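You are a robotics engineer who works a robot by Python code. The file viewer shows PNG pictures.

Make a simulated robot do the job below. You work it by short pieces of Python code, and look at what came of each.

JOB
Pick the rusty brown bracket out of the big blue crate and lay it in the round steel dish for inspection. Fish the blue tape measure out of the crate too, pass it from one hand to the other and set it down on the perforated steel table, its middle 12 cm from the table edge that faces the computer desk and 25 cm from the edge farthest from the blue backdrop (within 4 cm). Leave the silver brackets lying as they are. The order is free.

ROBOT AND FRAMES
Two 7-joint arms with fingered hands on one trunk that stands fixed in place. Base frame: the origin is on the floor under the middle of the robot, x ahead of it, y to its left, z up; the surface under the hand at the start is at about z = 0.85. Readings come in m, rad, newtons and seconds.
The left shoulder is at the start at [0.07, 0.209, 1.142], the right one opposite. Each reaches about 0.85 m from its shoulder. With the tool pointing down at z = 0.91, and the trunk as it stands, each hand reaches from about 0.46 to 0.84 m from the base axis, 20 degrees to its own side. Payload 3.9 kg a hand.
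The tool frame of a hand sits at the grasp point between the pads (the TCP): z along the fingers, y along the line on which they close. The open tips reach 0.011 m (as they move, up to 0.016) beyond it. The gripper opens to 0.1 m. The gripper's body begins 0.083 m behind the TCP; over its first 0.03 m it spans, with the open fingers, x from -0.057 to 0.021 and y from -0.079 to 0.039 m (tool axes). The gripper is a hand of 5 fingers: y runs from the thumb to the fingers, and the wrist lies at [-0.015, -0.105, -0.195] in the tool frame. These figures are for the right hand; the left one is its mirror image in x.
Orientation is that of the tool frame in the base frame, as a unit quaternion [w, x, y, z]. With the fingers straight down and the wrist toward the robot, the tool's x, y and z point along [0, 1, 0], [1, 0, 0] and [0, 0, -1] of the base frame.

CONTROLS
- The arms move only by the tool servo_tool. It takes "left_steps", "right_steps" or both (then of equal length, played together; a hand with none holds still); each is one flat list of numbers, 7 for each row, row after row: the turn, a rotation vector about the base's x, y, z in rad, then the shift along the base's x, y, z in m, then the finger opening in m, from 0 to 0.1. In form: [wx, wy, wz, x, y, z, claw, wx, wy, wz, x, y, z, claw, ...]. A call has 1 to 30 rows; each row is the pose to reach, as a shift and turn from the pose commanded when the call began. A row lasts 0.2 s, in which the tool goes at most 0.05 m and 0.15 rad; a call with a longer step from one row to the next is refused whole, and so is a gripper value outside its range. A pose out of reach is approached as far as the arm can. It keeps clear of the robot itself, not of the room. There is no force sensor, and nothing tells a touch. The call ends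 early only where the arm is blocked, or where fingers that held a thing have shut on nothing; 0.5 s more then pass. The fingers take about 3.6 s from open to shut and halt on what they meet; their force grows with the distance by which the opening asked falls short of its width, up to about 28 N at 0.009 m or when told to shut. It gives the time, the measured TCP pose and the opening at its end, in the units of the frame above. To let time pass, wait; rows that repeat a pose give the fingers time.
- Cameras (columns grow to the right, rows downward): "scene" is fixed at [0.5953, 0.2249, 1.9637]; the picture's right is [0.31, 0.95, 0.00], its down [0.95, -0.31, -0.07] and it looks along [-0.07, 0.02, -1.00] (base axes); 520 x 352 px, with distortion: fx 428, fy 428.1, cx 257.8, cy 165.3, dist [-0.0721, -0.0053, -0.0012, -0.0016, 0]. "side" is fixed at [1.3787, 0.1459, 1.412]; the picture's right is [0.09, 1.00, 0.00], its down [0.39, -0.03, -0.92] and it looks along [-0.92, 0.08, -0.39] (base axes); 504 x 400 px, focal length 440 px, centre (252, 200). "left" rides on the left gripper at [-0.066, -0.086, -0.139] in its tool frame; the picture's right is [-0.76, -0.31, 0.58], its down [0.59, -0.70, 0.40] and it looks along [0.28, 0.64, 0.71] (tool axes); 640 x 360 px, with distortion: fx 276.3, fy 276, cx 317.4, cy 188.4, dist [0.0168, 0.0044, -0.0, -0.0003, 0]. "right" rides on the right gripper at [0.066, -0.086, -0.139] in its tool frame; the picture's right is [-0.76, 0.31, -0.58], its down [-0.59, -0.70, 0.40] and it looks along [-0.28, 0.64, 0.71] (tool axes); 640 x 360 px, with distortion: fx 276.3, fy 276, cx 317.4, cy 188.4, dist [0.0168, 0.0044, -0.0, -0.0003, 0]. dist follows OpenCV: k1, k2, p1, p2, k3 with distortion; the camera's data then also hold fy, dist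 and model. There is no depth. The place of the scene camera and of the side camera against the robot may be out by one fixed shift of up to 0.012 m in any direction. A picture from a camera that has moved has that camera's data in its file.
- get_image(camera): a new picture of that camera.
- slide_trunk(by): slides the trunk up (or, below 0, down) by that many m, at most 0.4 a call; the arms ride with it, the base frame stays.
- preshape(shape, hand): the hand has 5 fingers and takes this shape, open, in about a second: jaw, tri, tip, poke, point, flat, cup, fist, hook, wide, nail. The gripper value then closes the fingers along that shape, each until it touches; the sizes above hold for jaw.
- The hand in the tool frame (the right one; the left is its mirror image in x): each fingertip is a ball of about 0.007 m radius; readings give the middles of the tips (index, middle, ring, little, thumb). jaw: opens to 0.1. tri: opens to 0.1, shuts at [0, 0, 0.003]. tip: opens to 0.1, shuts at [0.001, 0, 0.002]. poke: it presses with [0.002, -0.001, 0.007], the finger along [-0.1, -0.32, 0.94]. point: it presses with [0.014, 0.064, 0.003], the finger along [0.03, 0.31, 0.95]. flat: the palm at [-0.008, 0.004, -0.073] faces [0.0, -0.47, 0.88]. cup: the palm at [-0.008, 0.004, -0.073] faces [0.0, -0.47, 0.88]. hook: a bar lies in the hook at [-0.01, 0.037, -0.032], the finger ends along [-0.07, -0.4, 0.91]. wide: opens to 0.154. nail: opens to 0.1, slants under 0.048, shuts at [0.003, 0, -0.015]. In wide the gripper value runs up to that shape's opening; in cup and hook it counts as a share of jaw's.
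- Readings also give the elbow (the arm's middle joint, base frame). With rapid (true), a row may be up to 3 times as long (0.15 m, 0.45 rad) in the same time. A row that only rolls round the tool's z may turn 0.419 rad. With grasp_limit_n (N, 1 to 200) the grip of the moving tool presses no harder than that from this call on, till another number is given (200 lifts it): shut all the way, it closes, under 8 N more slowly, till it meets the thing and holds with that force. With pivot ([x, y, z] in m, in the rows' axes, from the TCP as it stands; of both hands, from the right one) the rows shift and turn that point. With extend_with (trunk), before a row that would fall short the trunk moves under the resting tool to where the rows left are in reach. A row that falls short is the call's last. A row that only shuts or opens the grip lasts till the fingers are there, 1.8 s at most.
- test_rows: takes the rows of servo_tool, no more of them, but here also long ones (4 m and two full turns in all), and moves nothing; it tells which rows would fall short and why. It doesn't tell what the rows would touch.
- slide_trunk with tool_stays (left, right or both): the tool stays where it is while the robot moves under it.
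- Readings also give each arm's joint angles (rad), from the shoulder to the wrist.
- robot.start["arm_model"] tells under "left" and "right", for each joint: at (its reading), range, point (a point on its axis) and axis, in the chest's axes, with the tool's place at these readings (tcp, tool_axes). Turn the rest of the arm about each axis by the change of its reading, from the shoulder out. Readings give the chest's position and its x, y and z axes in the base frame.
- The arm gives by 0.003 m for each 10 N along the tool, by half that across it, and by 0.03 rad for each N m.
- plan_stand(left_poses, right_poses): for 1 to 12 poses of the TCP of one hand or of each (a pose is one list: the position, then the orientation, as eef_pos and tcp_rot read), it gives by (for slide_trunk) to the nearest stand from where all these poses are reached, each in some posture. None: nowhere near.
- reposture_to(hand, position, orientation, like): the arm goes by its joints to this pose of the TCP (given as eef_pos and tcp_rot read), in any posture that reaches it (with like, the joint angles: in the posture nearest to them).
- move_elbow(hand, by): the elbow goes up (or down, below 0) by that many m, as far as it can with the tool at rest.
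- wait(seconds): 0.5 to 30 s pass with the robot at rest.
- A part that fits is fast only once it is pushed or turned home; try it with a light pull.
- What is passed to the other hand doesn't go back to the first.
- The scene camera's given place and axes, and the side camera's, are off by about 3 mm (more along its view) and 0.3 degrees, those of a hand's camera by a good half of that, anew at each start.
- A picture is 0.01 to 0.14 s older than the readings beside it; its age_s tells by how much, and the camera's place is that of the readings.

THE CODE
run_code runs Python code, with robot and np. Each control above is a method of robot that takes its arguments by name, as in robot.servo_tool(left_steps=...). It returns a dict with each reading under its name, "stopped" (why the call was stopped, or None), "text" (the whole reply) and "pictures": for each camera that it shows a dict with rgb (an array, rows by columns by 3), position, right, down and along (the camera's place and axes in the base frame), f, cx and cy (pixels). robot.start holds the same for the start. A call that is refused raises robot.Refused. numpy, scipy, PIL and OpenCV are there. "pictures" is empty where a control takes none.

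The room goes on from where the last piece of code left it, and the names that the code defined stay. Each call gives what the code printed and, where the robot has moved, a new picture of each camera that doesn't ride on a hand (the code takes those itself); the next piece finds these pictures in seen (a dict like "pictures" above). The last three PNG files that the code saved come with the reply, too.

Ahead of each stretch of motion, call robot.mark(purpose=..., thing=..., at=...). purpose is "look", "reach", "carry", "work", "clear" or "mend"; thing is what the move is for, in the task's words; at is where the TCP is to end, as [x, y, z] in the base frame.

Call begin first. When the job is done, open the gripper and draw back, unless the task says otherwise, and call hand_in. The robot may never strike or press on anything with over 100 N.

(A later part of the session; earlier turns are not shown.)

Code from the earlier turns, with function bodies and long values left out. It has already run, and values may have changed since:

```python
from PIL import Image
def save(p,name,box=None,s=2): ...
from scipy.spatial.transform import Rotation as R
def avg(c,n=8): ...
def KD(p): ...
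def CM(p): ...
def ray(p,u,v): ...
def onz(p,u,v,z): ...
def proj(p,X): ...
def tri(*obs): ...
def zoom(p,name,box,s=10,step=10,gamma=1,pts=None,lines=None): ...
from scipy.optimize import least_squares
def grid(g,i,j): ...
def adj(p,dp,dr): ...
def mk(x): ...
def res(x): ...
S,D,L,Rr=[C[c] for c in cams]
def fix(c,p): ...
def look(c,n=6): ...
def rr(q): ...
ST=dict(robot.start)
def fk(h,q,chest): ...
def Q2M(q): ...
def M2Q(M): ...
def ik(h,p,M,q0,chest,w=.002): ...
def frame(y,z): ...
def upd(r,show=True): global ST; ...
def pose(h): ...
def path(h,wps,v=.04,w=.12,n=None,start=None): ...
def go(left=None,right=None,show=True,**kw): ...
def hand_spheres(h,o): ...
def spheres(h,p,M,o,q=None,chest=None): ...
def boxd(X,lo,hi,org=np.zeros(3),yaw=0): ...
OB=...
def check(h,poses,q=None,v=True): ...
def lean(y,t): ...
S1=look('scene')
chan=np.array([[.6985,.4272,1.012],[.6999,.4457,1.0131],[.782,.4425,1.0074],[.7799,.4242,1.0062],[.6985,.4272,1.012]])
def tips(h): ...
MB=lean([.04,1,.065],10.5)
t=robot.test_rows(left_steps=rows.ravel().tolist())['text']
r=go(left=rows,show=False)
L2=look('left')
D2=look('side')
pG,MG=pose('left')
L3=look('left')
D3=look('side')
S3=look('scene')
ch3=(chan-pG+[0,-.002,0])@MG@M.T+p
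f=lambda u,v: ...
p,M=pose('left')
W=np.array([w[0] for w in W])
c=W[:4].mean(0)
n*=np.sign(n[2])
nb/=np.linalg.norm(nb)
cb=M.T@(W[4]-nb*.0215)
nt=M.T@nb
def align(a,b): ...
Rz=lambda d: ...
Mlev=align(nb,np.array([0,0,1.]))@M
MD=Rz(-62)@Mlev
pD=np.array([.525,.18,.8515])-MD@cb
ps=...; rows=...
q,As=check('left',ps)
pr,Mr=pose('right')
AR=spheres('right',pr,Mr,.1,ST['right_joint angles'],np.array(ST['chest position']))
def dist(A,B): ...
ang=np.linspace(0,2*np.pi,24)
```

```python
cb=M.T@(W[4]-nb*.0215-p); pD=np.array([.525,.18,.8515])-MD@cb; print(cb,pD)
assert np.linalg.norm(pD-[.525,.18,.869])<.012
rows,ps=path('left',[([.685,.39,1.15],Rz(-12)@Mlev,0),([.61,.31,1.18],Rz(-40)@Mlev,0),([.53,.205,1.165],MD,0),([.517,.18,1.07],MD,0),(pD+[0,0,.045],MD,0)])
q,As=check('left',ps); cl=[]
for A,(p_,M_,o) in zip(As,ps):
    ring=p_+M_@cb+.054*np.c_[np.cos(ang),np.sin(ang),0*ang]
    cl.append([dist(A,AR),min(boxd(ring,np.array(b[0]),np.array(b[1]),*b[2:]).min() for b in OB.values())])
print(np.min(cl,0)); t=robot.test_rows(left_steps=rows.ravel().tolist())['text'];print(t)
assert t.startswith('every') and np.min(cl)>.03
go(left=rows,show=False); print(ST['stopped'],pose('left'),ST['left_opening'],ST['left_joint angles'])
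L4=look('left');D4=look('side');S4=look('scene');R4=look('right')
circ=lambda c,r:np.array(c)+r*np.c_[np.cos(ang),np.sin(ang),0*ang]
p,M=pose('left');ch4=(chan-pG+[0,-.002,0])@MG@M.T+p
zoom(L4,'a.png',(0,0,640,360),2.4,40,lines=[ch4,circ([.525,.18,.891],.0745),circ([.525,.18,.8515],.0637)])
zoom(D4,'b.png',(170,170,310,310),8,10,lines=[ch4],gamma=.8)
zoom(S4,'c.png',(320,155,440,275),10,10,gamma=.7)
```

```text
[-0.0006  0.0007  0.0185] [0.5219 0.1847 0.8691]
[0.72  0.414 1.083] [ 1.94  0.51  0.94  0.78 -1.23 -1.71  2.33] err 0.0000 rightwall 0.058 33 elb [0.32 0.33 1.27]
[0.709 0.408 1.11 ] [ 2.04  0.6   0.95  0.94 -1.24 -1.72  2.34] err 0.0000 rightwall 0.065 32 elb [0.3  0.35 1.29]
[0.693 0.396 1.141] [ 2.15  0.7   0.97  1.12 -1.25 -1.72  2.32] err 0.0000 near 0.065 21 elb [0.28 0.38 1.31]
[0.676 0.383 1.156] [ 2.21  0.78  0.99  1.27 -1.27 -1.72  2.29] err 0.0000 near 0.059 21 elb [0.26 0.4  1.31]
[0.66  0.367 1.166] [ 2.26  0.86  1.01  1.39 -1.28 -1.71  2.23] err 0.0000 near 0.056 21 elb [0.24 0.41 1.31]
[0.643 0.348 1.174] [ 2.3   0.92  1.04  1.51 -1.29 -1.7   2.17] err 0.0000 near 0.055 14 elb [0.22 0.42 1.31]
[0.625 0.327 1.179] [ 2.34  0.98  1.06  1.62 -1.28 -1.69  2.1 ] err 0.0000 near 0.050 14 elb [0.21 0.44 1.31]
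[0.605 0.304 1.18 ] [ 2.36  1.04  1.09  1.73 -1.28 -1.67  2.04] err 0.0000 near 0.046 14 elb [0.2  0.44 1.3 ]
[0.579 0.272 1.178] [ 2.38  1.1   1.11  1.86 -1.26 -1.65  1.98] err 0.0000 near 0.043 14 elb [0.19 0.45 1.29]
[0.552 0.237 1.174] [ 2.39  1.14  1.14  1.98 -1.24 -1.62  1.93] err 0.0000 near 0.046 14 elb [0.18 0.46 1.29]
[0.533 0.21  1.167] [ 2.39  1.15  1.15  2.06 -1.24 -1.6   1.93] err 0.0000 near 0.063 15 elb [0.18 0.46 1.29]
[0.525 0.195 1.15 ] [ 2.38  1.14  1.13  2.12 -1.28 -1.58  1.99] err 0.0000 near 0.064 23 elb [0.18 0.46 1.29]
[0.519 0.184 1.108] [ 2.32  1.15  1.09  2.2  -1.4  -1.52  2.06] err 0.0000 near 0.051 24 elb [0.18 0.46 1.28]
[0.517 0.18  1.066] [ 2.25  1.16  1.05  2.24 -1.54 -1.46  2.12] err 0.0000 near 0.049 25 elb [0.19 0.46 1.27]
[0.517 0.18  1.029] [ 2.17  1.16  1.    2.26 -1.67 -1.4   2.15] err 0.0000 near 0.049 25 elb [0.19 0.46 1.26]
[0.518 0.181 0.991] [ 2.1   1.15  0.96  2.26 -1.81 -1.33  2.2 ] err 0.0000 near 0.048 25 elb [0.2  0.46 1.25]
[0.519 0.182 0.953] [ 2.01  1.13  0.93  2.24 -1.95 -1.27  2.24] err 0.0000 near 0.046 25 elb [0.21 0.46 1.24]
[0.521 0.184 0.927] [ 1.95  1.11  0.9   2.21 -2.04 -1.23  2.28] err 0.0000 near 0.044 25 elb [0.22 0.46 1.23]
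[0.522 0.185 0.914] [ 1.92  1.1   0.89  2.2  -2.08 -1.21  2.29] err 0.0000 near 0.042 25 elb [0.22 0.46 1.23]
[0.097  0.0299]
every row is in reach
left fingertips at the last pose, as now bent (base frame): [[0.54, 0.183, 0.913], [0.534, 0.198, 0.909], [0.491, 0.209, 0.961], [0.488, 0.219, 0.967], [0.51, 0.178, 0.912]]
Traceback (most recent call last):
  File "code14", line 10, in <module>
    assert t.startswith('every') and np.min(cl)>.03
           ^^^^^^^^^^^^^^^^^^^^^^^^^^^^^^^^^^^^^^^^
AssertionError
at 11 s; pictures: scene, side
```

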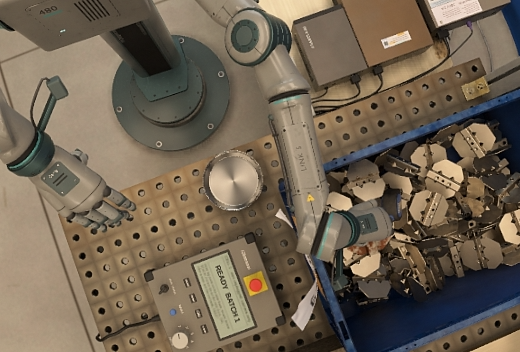

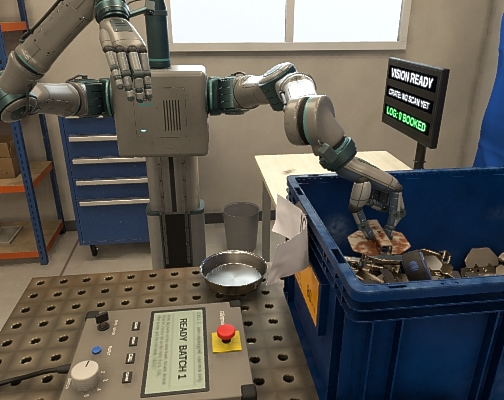

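```python
S4=look('scene');D4=look('side')
ims=[zoom(s,'t.png',(400,95,520,235),5,20,gamma=.7) for s in (S,S1,S3,S4)]
Image.fromarray(np.vstack([np.hstack([np.array(i) for i in ims[:2]]),np.hstack([np.array(i) for i in ims[2:]])])).save('a.png')
```

```text
at 11 s; pictures: t.png, a.png
```

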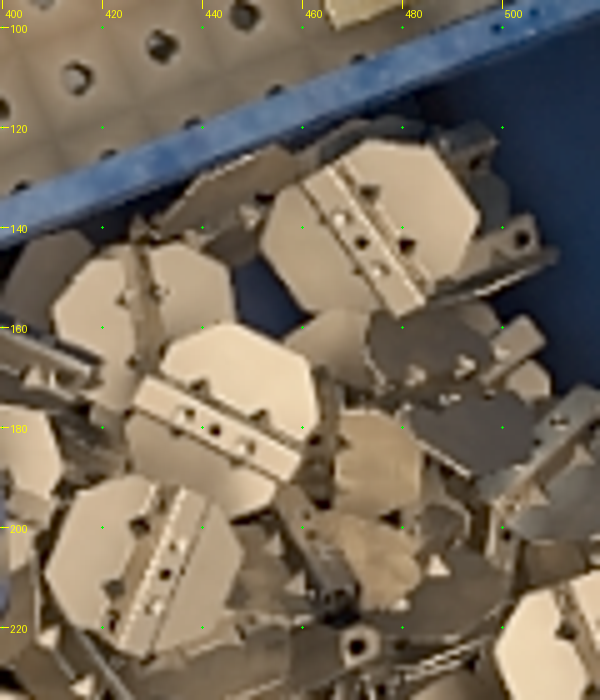

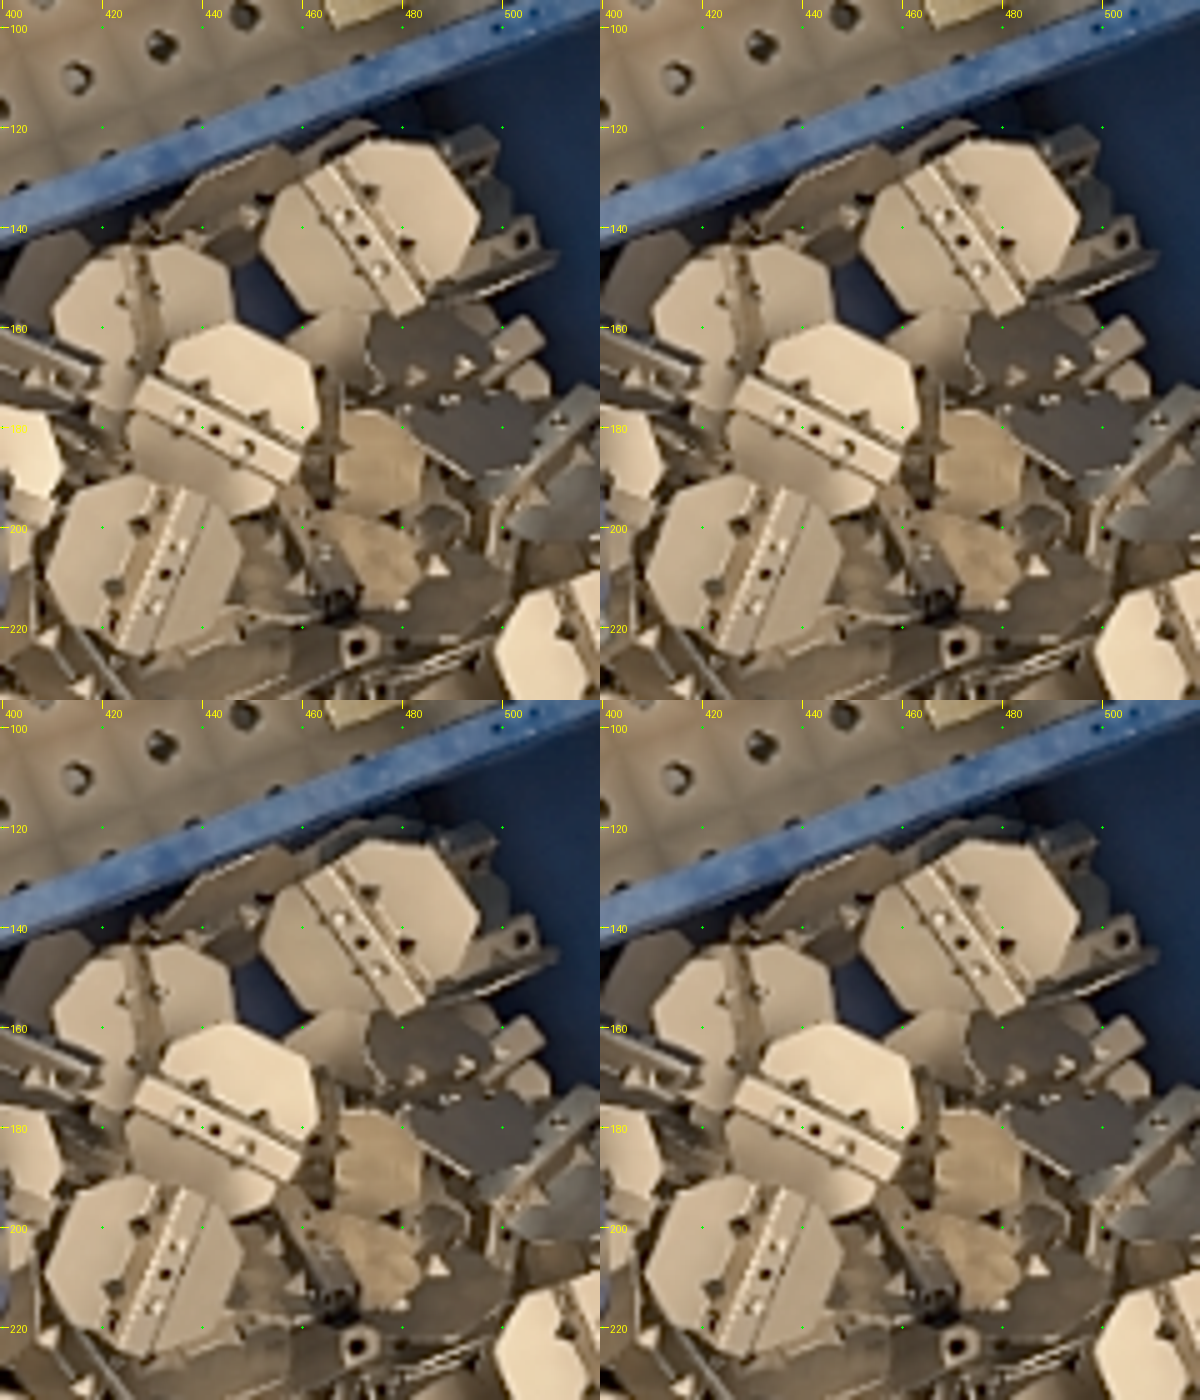

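```python
rows,ps=path('left',[([.685,.39,1.155],Rz(-12)@Mlev,0),([.61,.31,1.183],Rz(-40)@Mlev,0),([.527,.2,1.168],MD,0),([.515,.178,1.07],MD,0),(pD+[0,0,.045],MD,0)])
t=robot.test_rows(left_steps=rows.ravel().tolist())['text']; assert t.startswith('every')
go(left=rows,show=False); print(ST['stopped'],pose('left'),ST['left_opening'],ST['left_joint angles'])
L4=look('left');D4=look('side');S4=look('scene');R4=look('right')
circ=lambda c,r:np.array(c)+r*np.c_[np.cos(ang),np.sin(ang),0*ang]
p,M=pose('left');ch4=(chan-pG+[0,-.002,0])@MG@M.T+p
zoom(L4,'a.png',(0,0,640,360),2.4,40,lines=[ch4,circ([.525,.18,.891],.0745),circ([.525,.18,.8515],.0637)])
zoom(D4,'b.png',(170,170,310,310),8,10,lines=[ch4],gamma=.8)
zoom(S4,'c.png',(320,155,440,275),10,10,gamma=.7)
```

```text
None (array([0.5248, 0.1857, 0.9133]), array([[-0.4233,  0.8982,  0.1185],
       [ 0.8643,  0.4396, -0.2445],
       [-0.2717, -0.0011, -0.9624]])) 0.0167 [1.936, 1.091, 0.881, 2.185, -2.077, -1.192, 2.286]
at 16 s; pictures: scene, side, a.png, b.png, c.png
```

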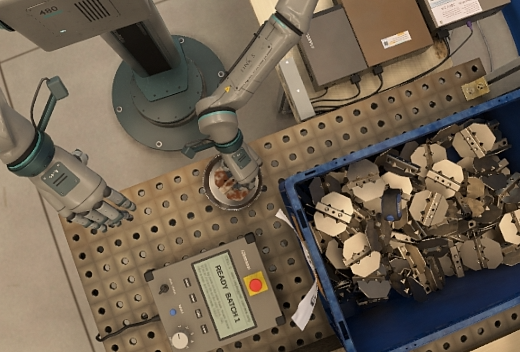

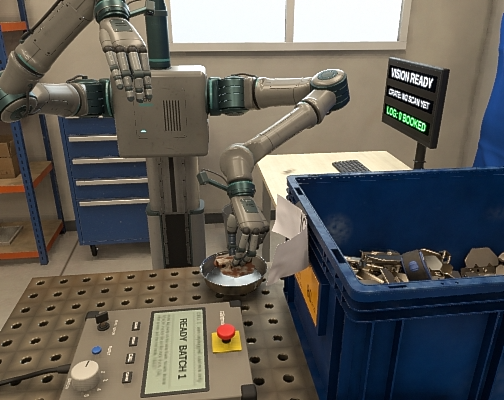

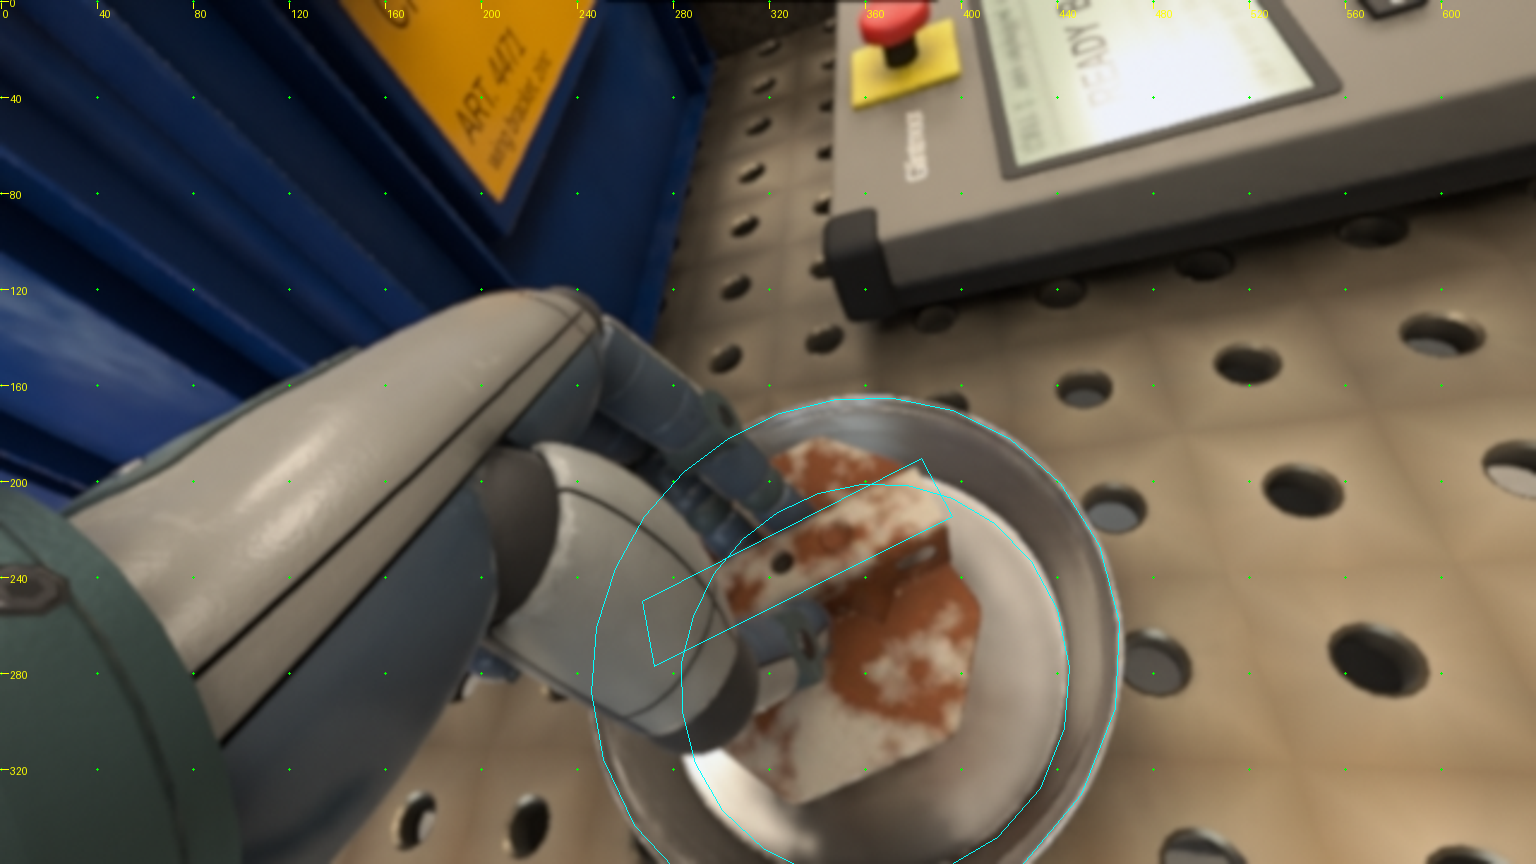

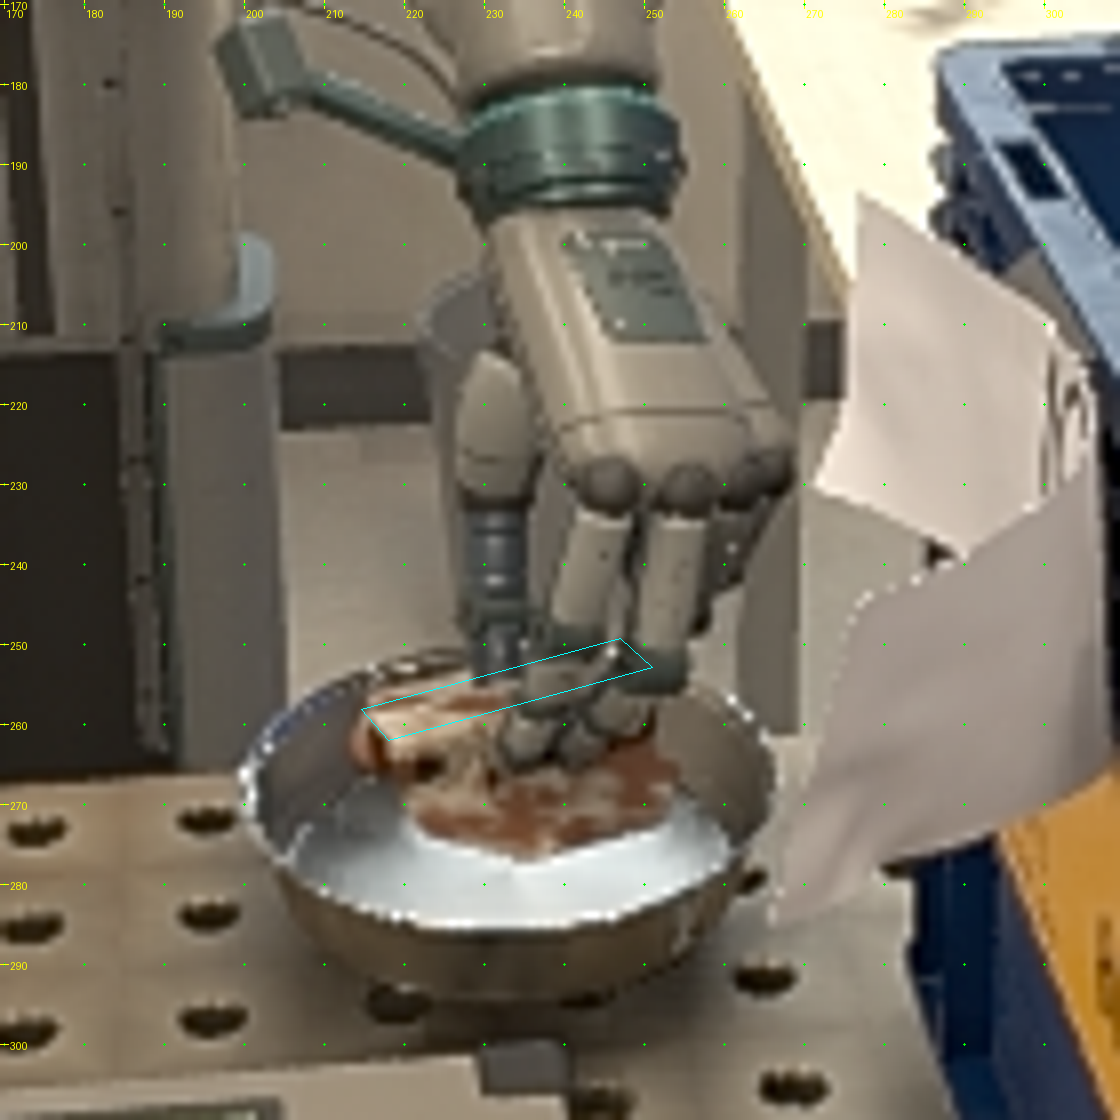

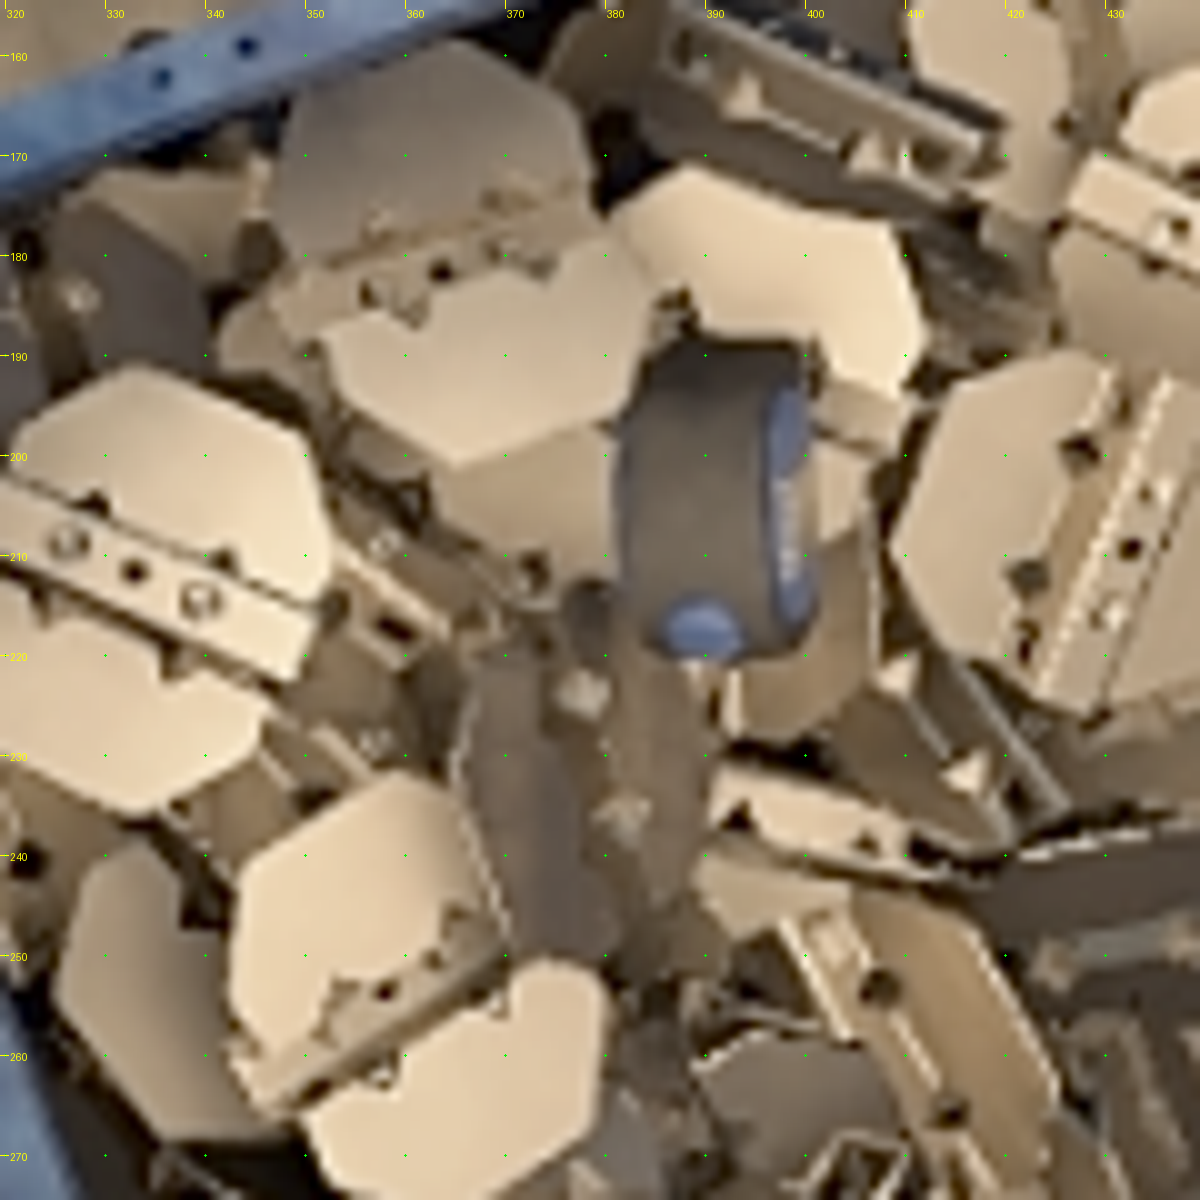

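```python
rows,ps=path('left',[(pD+[0,0,.0015],MD,0)],v=.013)
go(left=rows,show=False); print(ST['stopped'],pose('left')[0],ST['left_opening'])
robot.mark(purpose='clear',thing='rusty brown bracket',at=[.515,.18,1.0])
go(left=[[0,0,0,0,0,0,.04]],show=False); print(ST['stopped'],pose('left')[0],ST['left_opening'])
L5=look('left');D5=look('side',10);S5=look('scene',10)
zoom(L5,'a.png',(0,0,640,360),2,40)
zoom(D5,'b.png',(340,230,470,300),12,10,gamma=.7)
R5=look('right');zoom(R5,'c.png',(100,0,360,120),5,20,gamma=.7)
```

```text
None [0.5232 0.183  0.879 ] 0.0177
None [0.5229 0.1832 0.8785] 0.0442
at 18 s; pictures: scene, side, a.png, b.png, c.png
```

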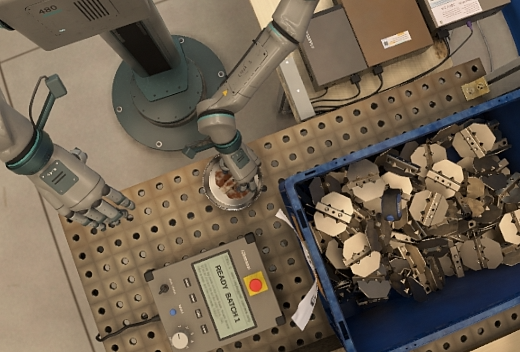

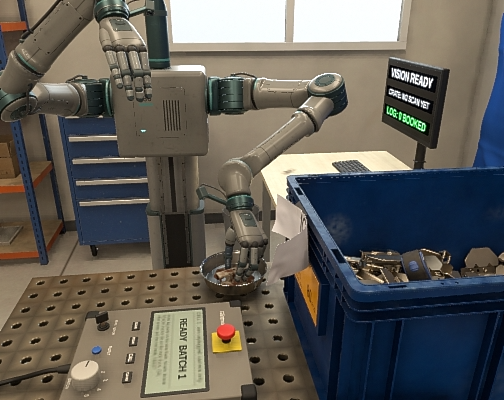

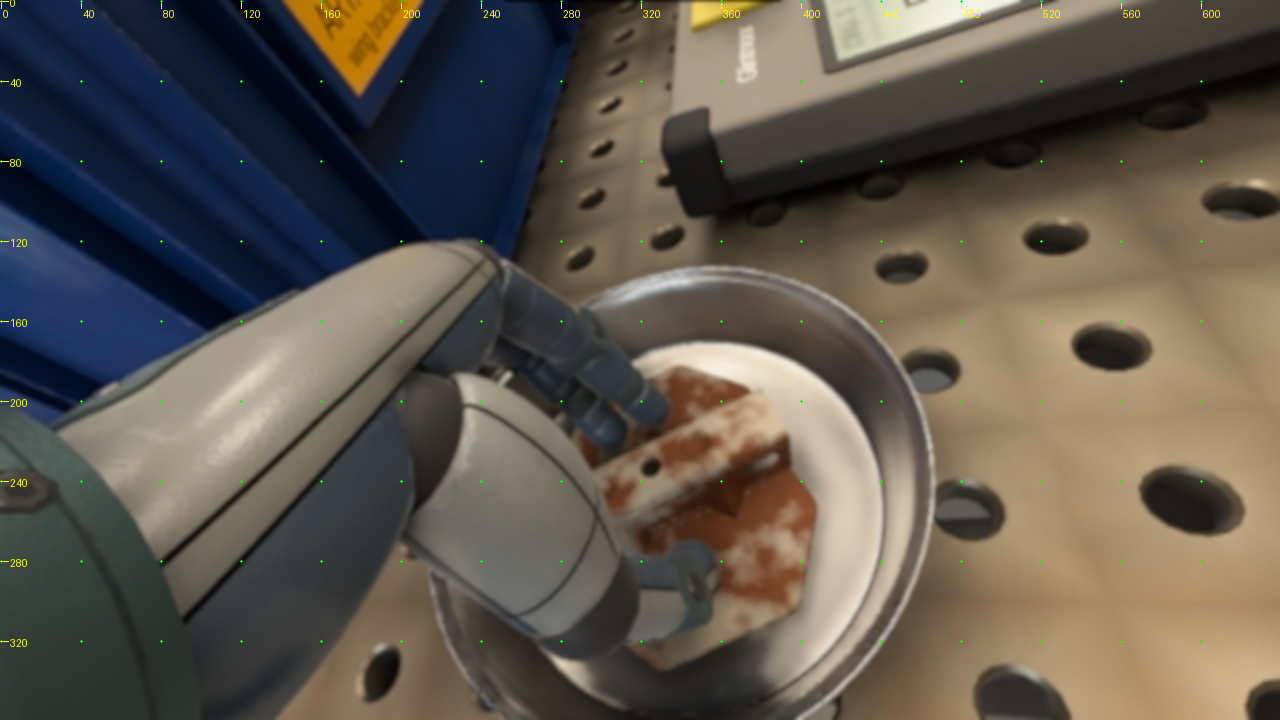

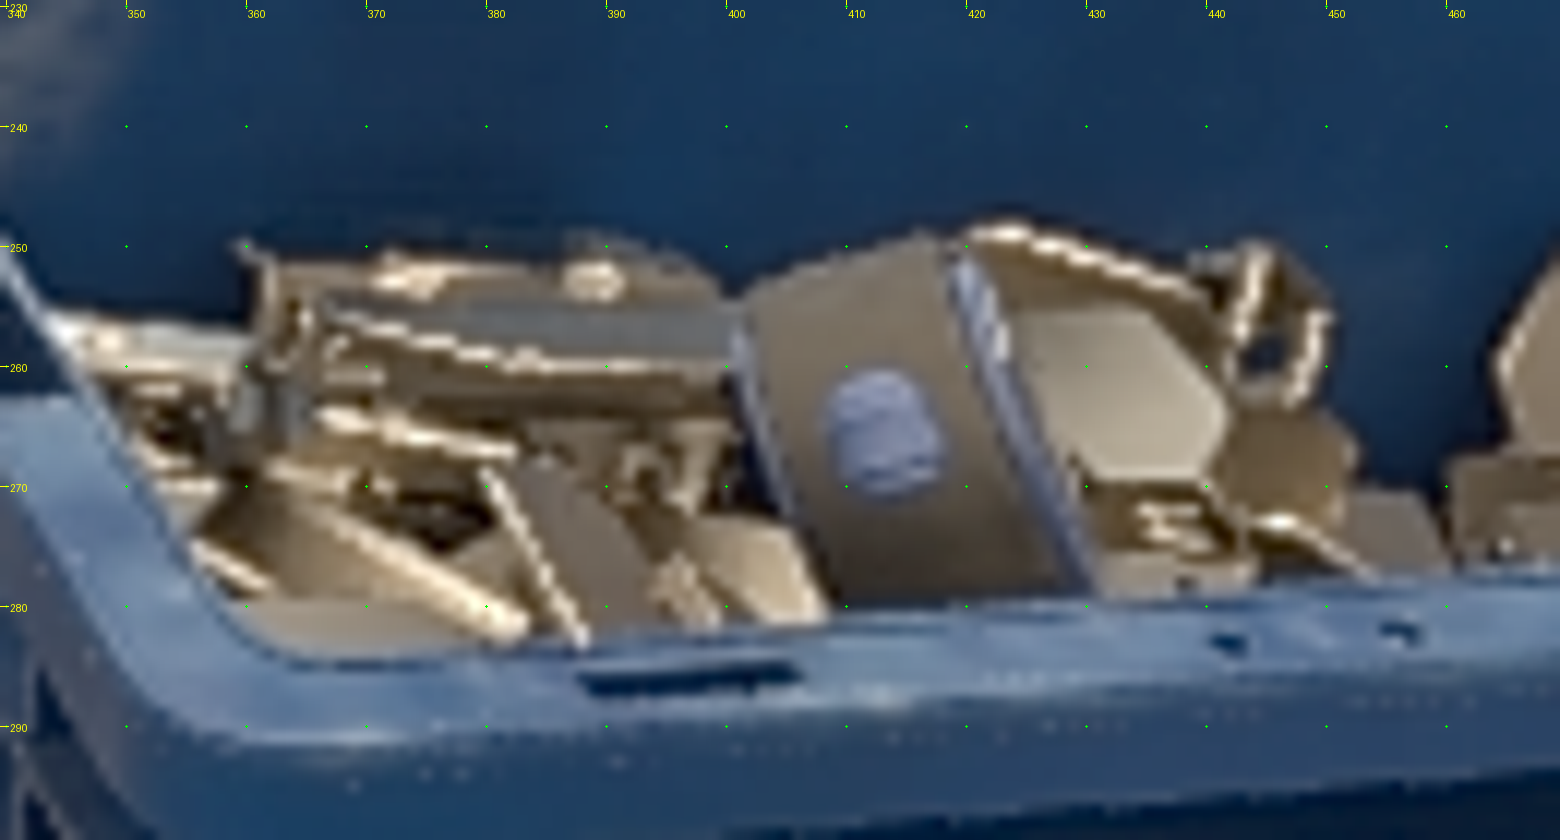

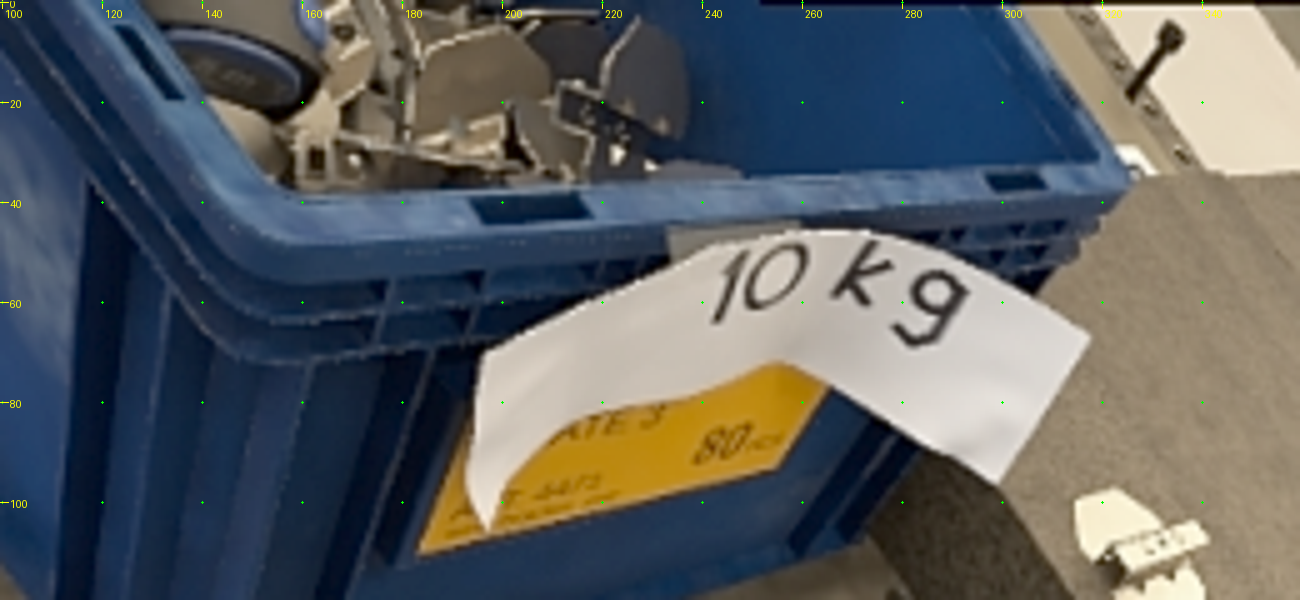

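```python
print(ST['text']);print(tips('left'))
def circ3(c,n,r,N=48):
    n=n/np.linalg.norm(n);a=np.cross(n,[0,0,1]);a/=np.linalg.norm(a);b=np.cross(a,n);t=np.linspace(0,2*np.pi,N);return c+r*(np.outer(np.cos(t),a)+np.outer(np.sin(t),b))
obs=[(S5,1,[(399,193),(397,196),(396.4,201),(396.6,207),(397.2,213),(398.6,216.5),(400.6,213),(400.4,198)]),
(S5,-1,[(382,198),(381,203),(381.2,209)]),
(D5,1,[(419.5,250.5),(419.5,255),(421.5,261),(424.5,269),(428,277)]),
(D5,-1,[(401,256),(401.5,261),(403.5,267),(405.7,272)]),
(R5,-1,[(134,6.5),(141,5.6),(150,7.6),(157,12),(160,16.5)])]
def nn(a,e): return np.array([np.sin(a)*np.cos(e),np.cos(a)*np.cos(e),np.sin(e)])
def pd(pts,uv):
    a,b=pts[:-1],pts[1:];t=np.clip(((uv-a)*(b-a)).sum(1)/((b-a)**2).sum(1),0,1);return np.linalg.norm(a+t[:,None]*(b-a)-uv,axis=1).min()
def rs(q):
    n=nn(q[3],q[4]);return [pd(proj(c,circ3(q[:3]+s*q[5]*n,n,q[6],90)),np.array(uv)) for c,s,U in obs for uv in U]
s=least_squares(rs,[.69,.512,.975,.3,.4,.018,.028],x_scale=[.01,.01,.01,.2,.2,.01,.01]);print(s.x,s.fun)
cT=s.x[:3];nT=nn(*s.x[3:5]);print(nT)
print('btn',tri((S5,389.7,217.7),(D5,413.2,265.5)))
print('wing A corner',tri((S5,365,201),(D5,382,259.7)),'A end',tri((S5,381,195.5),(D5,401,260.5)))
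print('wing B',tri((S5,388,171),(D5,423,255.5)),tri((S5,408,177.5),(D5,435,255.5)),tri((S5,412,188),(D5,442,263.5)),tri((S5,409,195),(D5,439.5,269.5)))
print('upright C',tri((S5,368,219),(D5,380.5,268)))
print('D',tri((S5,417.5,168.5),(D5,444,250)))
ln=[circ3(cT+k*s.x[5]*nT,nT,s.x[6]) for k in(1,-1)]+[circ3(cT,nT,.036)]
zoom(S5,'a.png',(360,165,430,235),14,10,gamma=.7,lines=ln)
zoom(D5,'b.png',(380,235,460,295),14,10,gamma=.7,lines=ln)
zoom(R5,'c.png',(115,0,185,45),18,10,gamma=.6,lines=ln)
```

```text
clock: 18.4
left_eef_pos: [0.5229, 0.1832, 0.8785]
left_tcp_rot: [0.118, 0.525, 0.84, -0.063]
left_opening: 0.0442
left_shape: tri
left_fingertips: [[-0.0083, 0.0258, 0.0039], [0.0085, 0.027, 0.0017], [0.0228, -0.0168, -0.0425], [0.033, -0.0159, -0.0505], [-0.0017, -0.0285, 0.0029]]
left_joint angles: [1.85, 1.042, 0.853, 2.147, -2.215, -1.164, 2.379]
left_elbow: [0.2348, 0.4449, 1.2166]
right_eef_pos: [0.4847, -0.0008, 1.2731]
right_tcp_rot: [0.001, 0.541, 0.841, 0.0]
right_opening: 0.0999
right_shape: jaw
right_fingertips: [[0.0063, 0.055, -0.0003], [-0.0112, 0.0562, 0.0036], [-0.0269, 0.0568, 0.0007], [-0.0433, 0.0528, -0.0209], [-0.0001, -0.0581, 0.0025]]
right_joint angles: [1.693, 0.412, 2.264, 1.717, 0.408, 2.353, 3.007]
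right_elbow: [0.3392, -0.3026, 1.2427]
left joints allow a turn about the tool's z of: [3.491, -0.698]
trunk travel left (down, up): [-0.833, 0.007]
chest position: [-0.0019, -0.0001, 1.1905]
chest axes: [[1.0, 0.0001, 0.0017], [-0.0001, 1.0, 0.0005], [-0.0017, -0.0005, 1.0]]
[[0.5501 0.1865 0.8774]
 [0.5438 0.2021 0.8751]
 [0.4926 0.2054 0.9131]
 [0.4881 0.2165 0.9182]
 [0.4984 0.1685 0.8756]]
[0.695  0.5102 0.9769 0.3074 0.4123 0.0178 0.0306] [0.5402 0.453  0.1565 0.2135 0.2025 0.4859 1.5557 1.4605 1.4813 0.6901 0.5133 0.0236 1.2133 1.0476 0.6241 0.116  0.4184 0.3041 0.5921 1.0429 0.6192
 0.7363 0.9882 0.1204 1.0954]
[0.2772 0.8733 0.4007]
btn (array([0.7241, 0.4925, 0.9972]), [0.0001, 0.0001])
wing A corner (array([0.6724, 0.4561, 0.9804]), [0.0003, 0.0003]) A end (array([0.6724, 0.4951, 0.9768]), [0.0009, 0.0009])
wing B (array([0.6293, 0.5478, 0.9583]), [0.0116, 0.0116]) (array([0.6541, 0.5712, 0.9732]), [0.0001, 0.0001]) (array([0.6803, 0.5728, 0.9707]), [0.0001, 0.0001]) (array([0.6937, 0.562 , 0.9663]), [0.0002, 0.0002])
upright C (array([0.711 , 0.4429, 0.9873]), [0.0043, 0.0043])
D (array([0.641 , 0.597 , 0.9771]), [0.0013, 0.0013])
at 18 s; pictures: a.png, b.png, c.png
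```

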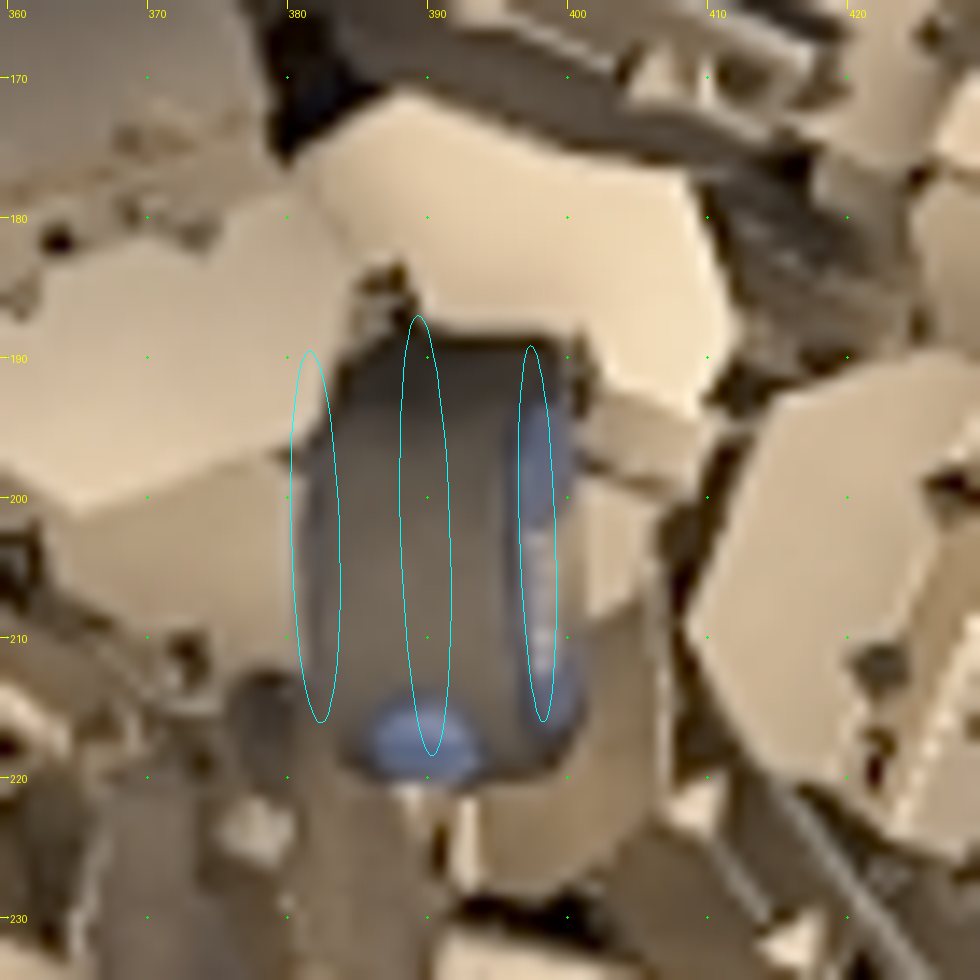

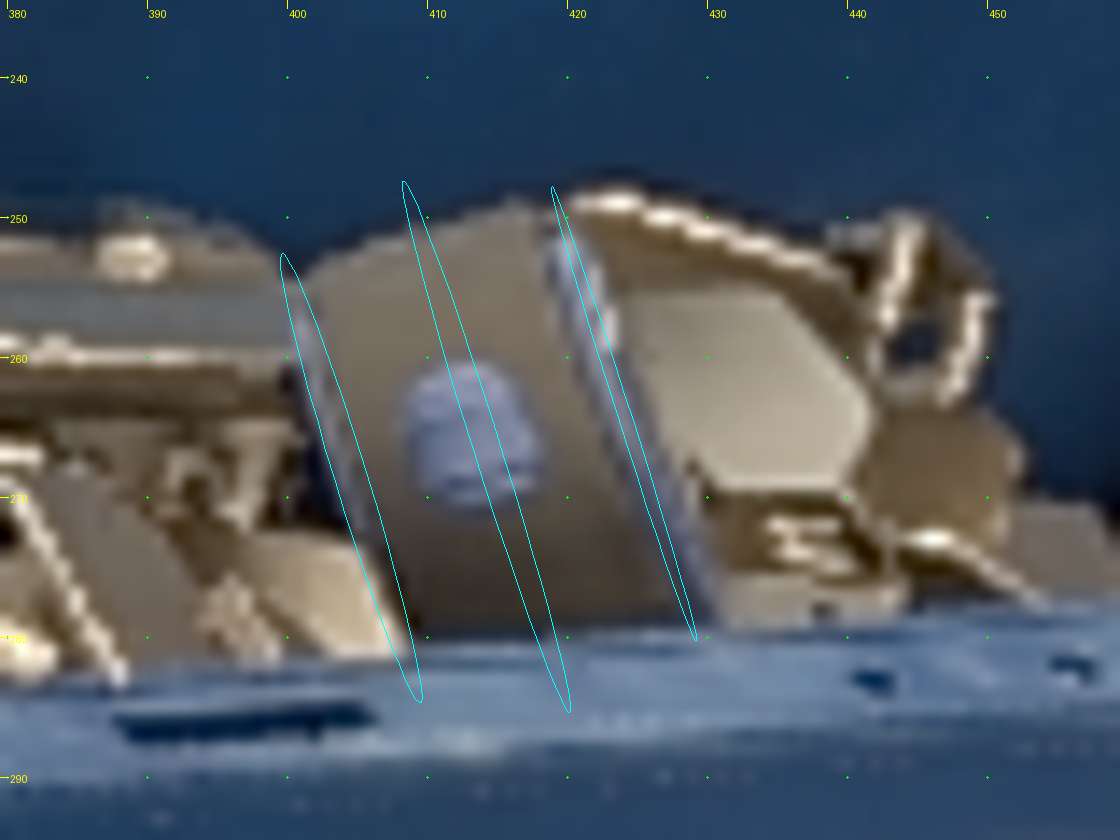

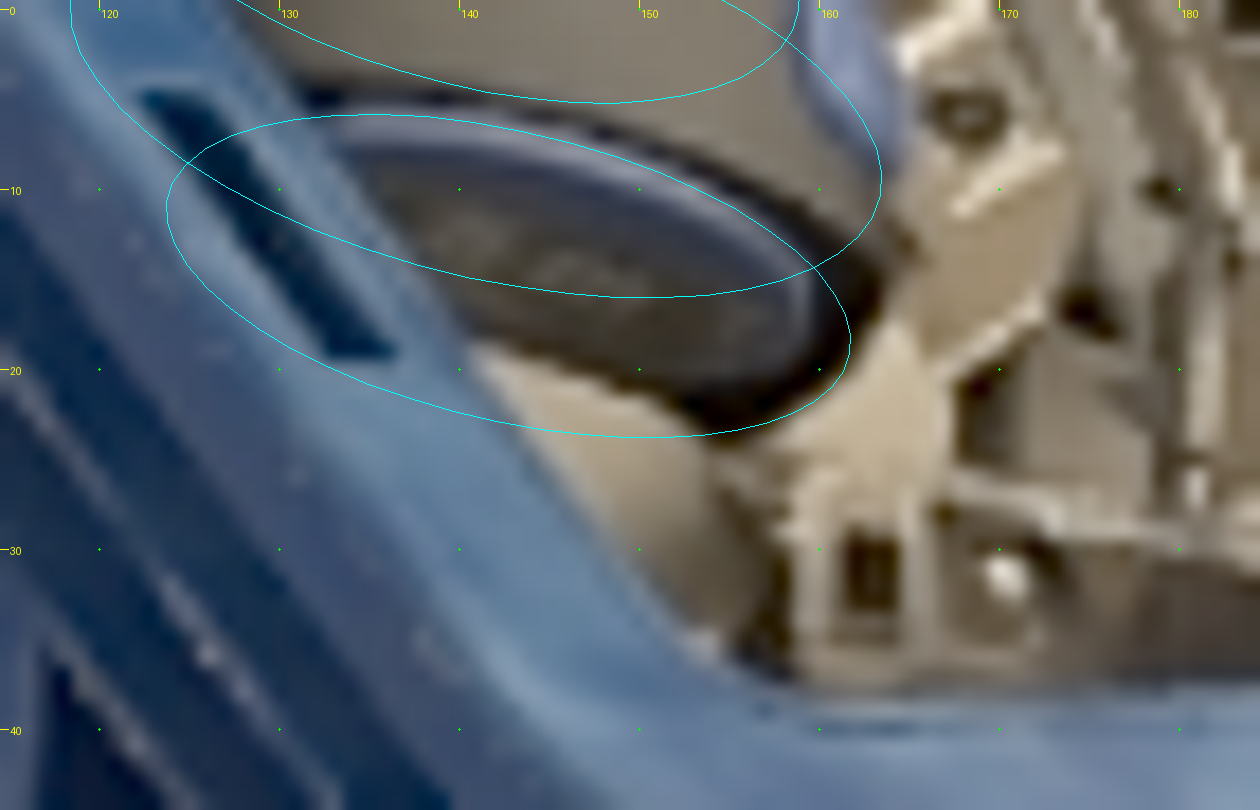

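```python
cT=np.array([.698,.5115,.973]); nT=np.array([.28,.87,.41]);nT/=np.linalg.norm(nT)
print('E gusset',tri((S5,373,211.5),(D5,393,268)),tri((S5,378,223.5),(D5,395,277)),tri((S5,361,204),(D5,382,267)))
print(tri((S5,389.7,217.7),(D5,413.2,265.5),(R5,161.5,3)))
def tf(az,el,t): return lean(nn(np.radians(az),np.radians(el)),t)
qg=np.array([1.8,.42,.93,.53,-1.23,-1.6,2.19])
for el in(0,4,8):
  for t in(4,7,10,14):
    print(el,t,end=' ');check('left',[(np.array([.701,.508,.984]),tf(17,el,t),.07)],qg)
```

```text
E gusset (array([0.7011, 0.4661, 0.9792]), [0.0005, 0.0005]) (array([0.7292, 0.4636, 0.9787]), [0.0041, 0.0041]) (array([0.6781, 0.4516, 0.9676]), [0.004, 0.004])
(array([0.7226, 0.4939, 0.9973]), [0.0021, 0.0013, 0.0031])
0 4 [0.701 0.508 0.984] [ 1.77  0.64  0.94  0.65 -1.31 -1.36  1.79] err 0.0000 near 0.028 61 elb [0.31 0.36 1.22]
0 7 [0.701 0.508 0.984] [ 1.8   0.7   0.92  0.75 -1.35 -1.31  1.84] err 0.0000 near 0.027 61 elb [0.3  0.38 1.23]
0 10 [0.701 0.508 0.984] [ 1.83  0.75  0.91  0.84 -1.4  -1.26  1.89] err 0.0000 near 0.023 62 elb [0.29 0.39 1.23]
0 14 [0.701 0.508 0.984] [ 1.86  0.81  0.91  0.93 -1.46 -1.2   1.95] err 0.0000 near 0.014 51 elb [0.28 0.4  1.23]
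4 4 [0.701 0.508 0.984] [ 1.8   0.66  0.89  0.75 -1.39 -1.34  1.88] err 0.0000 near 0.022 61 elb [0.31 0.37 1.23]
4 7 [0.701 0.508 0.984] [ 1.83  0.71  0.88  0.84 -1.44 -1.3   1.94] err 0.0000 near 0.020 62 elb [0.3  0.38 1.23]
4 10 [0.701 0.508 0.984] [ 1.86  0.76  0.87  0.91 -1.49 -1.25  1.98] err 0.0000 near 0.015 62 elb [0.29 0.39 1.24]
4 14 [0.701 0.508 0.984] [ 1.88  0.81  0.86  1.   -1.56 -1.19  2.04] err 0.0000 near 0.005 51 elb [0.28 0.4  1.24]
8 4 [0.701 0.508 0.984] [ 1.83  0.67  0.84  0.83 -1.47 -1.34  1.98] err 0.0000 near 0.015 61 elb [0.31 0.37 1.23]
8 7 [0.701 0.508 0.984] [ 1.85  0.71  0.83  0.9  -1.52 -1.29  2.03] err 0.0000 near 0.011 62 elb [0.3  0.38 1.24]
8 10 [0.701 0.508 0.984] [ 1.88  0.76  0.83  0.97 -1.57 -1.25  2.07] err 0.0000 near 0.006 51 elb [0.29 0.39 1.24]
8 14 [0.701 0.508 0.984] [ 1.9   0.81  0.83  1.05 -1.65 -1.19  2.14] err 0.0000 near -0.005 51 elb [0.28 0.4  1.24]
at 18 s; pictures: none, as the robot has not moved
```

```python
MT=tf(17,4,4); PT=np.array([.697,.501,1.035])
st=(pD+[0,0,.0015],MD,.04)
rows,ps=path('left',[([.519,.181,.95],MD,.045),([.515,.19,1.09],lean([.85,.52,0],3),.06),([.545,.27,1.17],tf(45,0,3),.07),([.63,.42,1.165],tf(24,3,4),.072),([.685,.488,1.1],MT,.072),(PT,MT,.072)],start=st)
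q,As=check('left',ps);print(min(dist(A,AR) for A in As))
t=robot.test_rows(left_steps=rows.ravel().tolist())['text'];print(t)
```

```text
[0.521 0.184 0.883] [ 1.87  1.05  0.86  2.15 -2.18 -1.15  2.35] err 0.0000 table 0.019 14 elb [0.23 0.45 1.22]
[0.52  0.182 0.909] [ 1.93  1.08  0.87  2.19 -2.1  -1.19  2.31] err 0.0000 near 0.037 24 elb [0.22 0.45 1.23]
[0.519 0.181 0.947] [ 2.01  1.11  0.9   2.23 -1.97 -1.25  2.25] err 0.0000 near 0.039 24 elb [0.21 0.46 1.24]
[0.518 0.182 0.986] [ 2.11  1.11  0.94  2.24 -1.8  -1.35  2.21] err 0.0000 near 0.039 24 elb [0.21 0.46 1.25]
[0.516 0.184 1.026] [ 2.21  1.05  0.98  2.21 -1.58 -1.5   2.19] err 0.0000 near 0.039 24 elb [0.21 0.45 1.27]
[0.515 0.187 1.064] [ 2.3   0.98  1.    2.16 -1.39 -1.65  2.2 ] err 0.0000 near 0.039 24 elb [0.21 0.43 1.3 ]
[0.515 0.192 1.097] [ 2.36  0.95  1.02  2.11 -1.25 -1.74  2.2 ] err 0.0000 near 0.038 23 elb [0.21 0.43 1.31]
[0.522 0.212 1.132] [ 2.43  0.95  1.03  2.03 -1.15 -1.82  2.19] err 0.0000 near 0.030 14 elb [0.2  0.43 1.32]
[0.534 0.243 1.16 ] [ 2.47  0.95  1.02  1.93 -1.08 -1.89  2.18] err 0.0000 near 0.029 7 elb [0.2  0.43 1.33]
[0.547 0.275 1.17 ] [ 2.47  0.96  1.    1.85 -1.08 -1.92  2.18] err 0.0000 near 0.038 7 elb [0.2  0.43 1.33]
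[0.563 0.307 1.17 ] [ 2.45  0.96  0.97  1.77 -1.12 -1.93  2.18] err 0.0000 near 0.039 7 elb [0.2  0.43 1.32]
[0.582 0.342 1.169] [ 2.42  0.95  0.96  1.67 -1.16 -1.92  2.17] err 0.0000 near 0.038 28 elb [0.2  0.43 1.32]
[0.602 0.377 1.168] [ 2.38  0.92  0.95  1.54 -1.2  -1.9   2.14] err 0.0000 near 0.036 28 elb [0.21 0.42 1.32]
[0.623 0.409 1.166] [ 2.32  0.88  0.94  1.39 -1.23 -1.86  2.1 ] err 0.0000 near 0.040 28 elb [0.23 0.42 1.32]
[0.643 0.438 1.159] [ 2.26  0.83  0.94  1.23 -1.25 -1.81  2.05] err 0.0000 near 0.050 28 elb [0.24 0.41 1.31]
[0.665 0.465 1.137] [ 2.15  0.77  0.94  1.06 -1.29 -1.72  2.  ] err 0.0000 near 0.060 21 elb [0.26 0.39 1.3 ]
[0.682 0.485 1.107] [ 2.05  0.72  0.94  0.92 -1.32 -1.63  1.94] err 0.0000 near 0.068 21 elb [0.28 0.38 1.28]
[0.692 0.496 1.075] [ 1.97  0.7   0.93  0.85 -1.34 -1.55  1.9 ] err 0.0000 near 0.060 47 elb [0.29 0.38 1.27]
[0.696 0.5   1.049] [ 1.92  0.69  0.93  0.82 -1.36 -1.49  1.89] err 0.0000 near 0.047 48 elb [0.3  0.37 1.26]
[0.697 0.501 1.035] [ 1.9   0.69  0.92  0.81 -1.37 -1.46  1.9 ] err 0.0000 near 0.041 48 elb [0.3  0.37 1.25]
0.06580944900476737
every row is in reach
left fingertips at the last pose, as now bent (base frame): [[0.712, 0.521, 1.034], [0.696, 0.529, 1.035], [0.666, 0.488, 1.076], [0.656, 0.492, 1.083], [0.689, 0.472, 1.031]]
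at 18 s; pictures: scene, side
```

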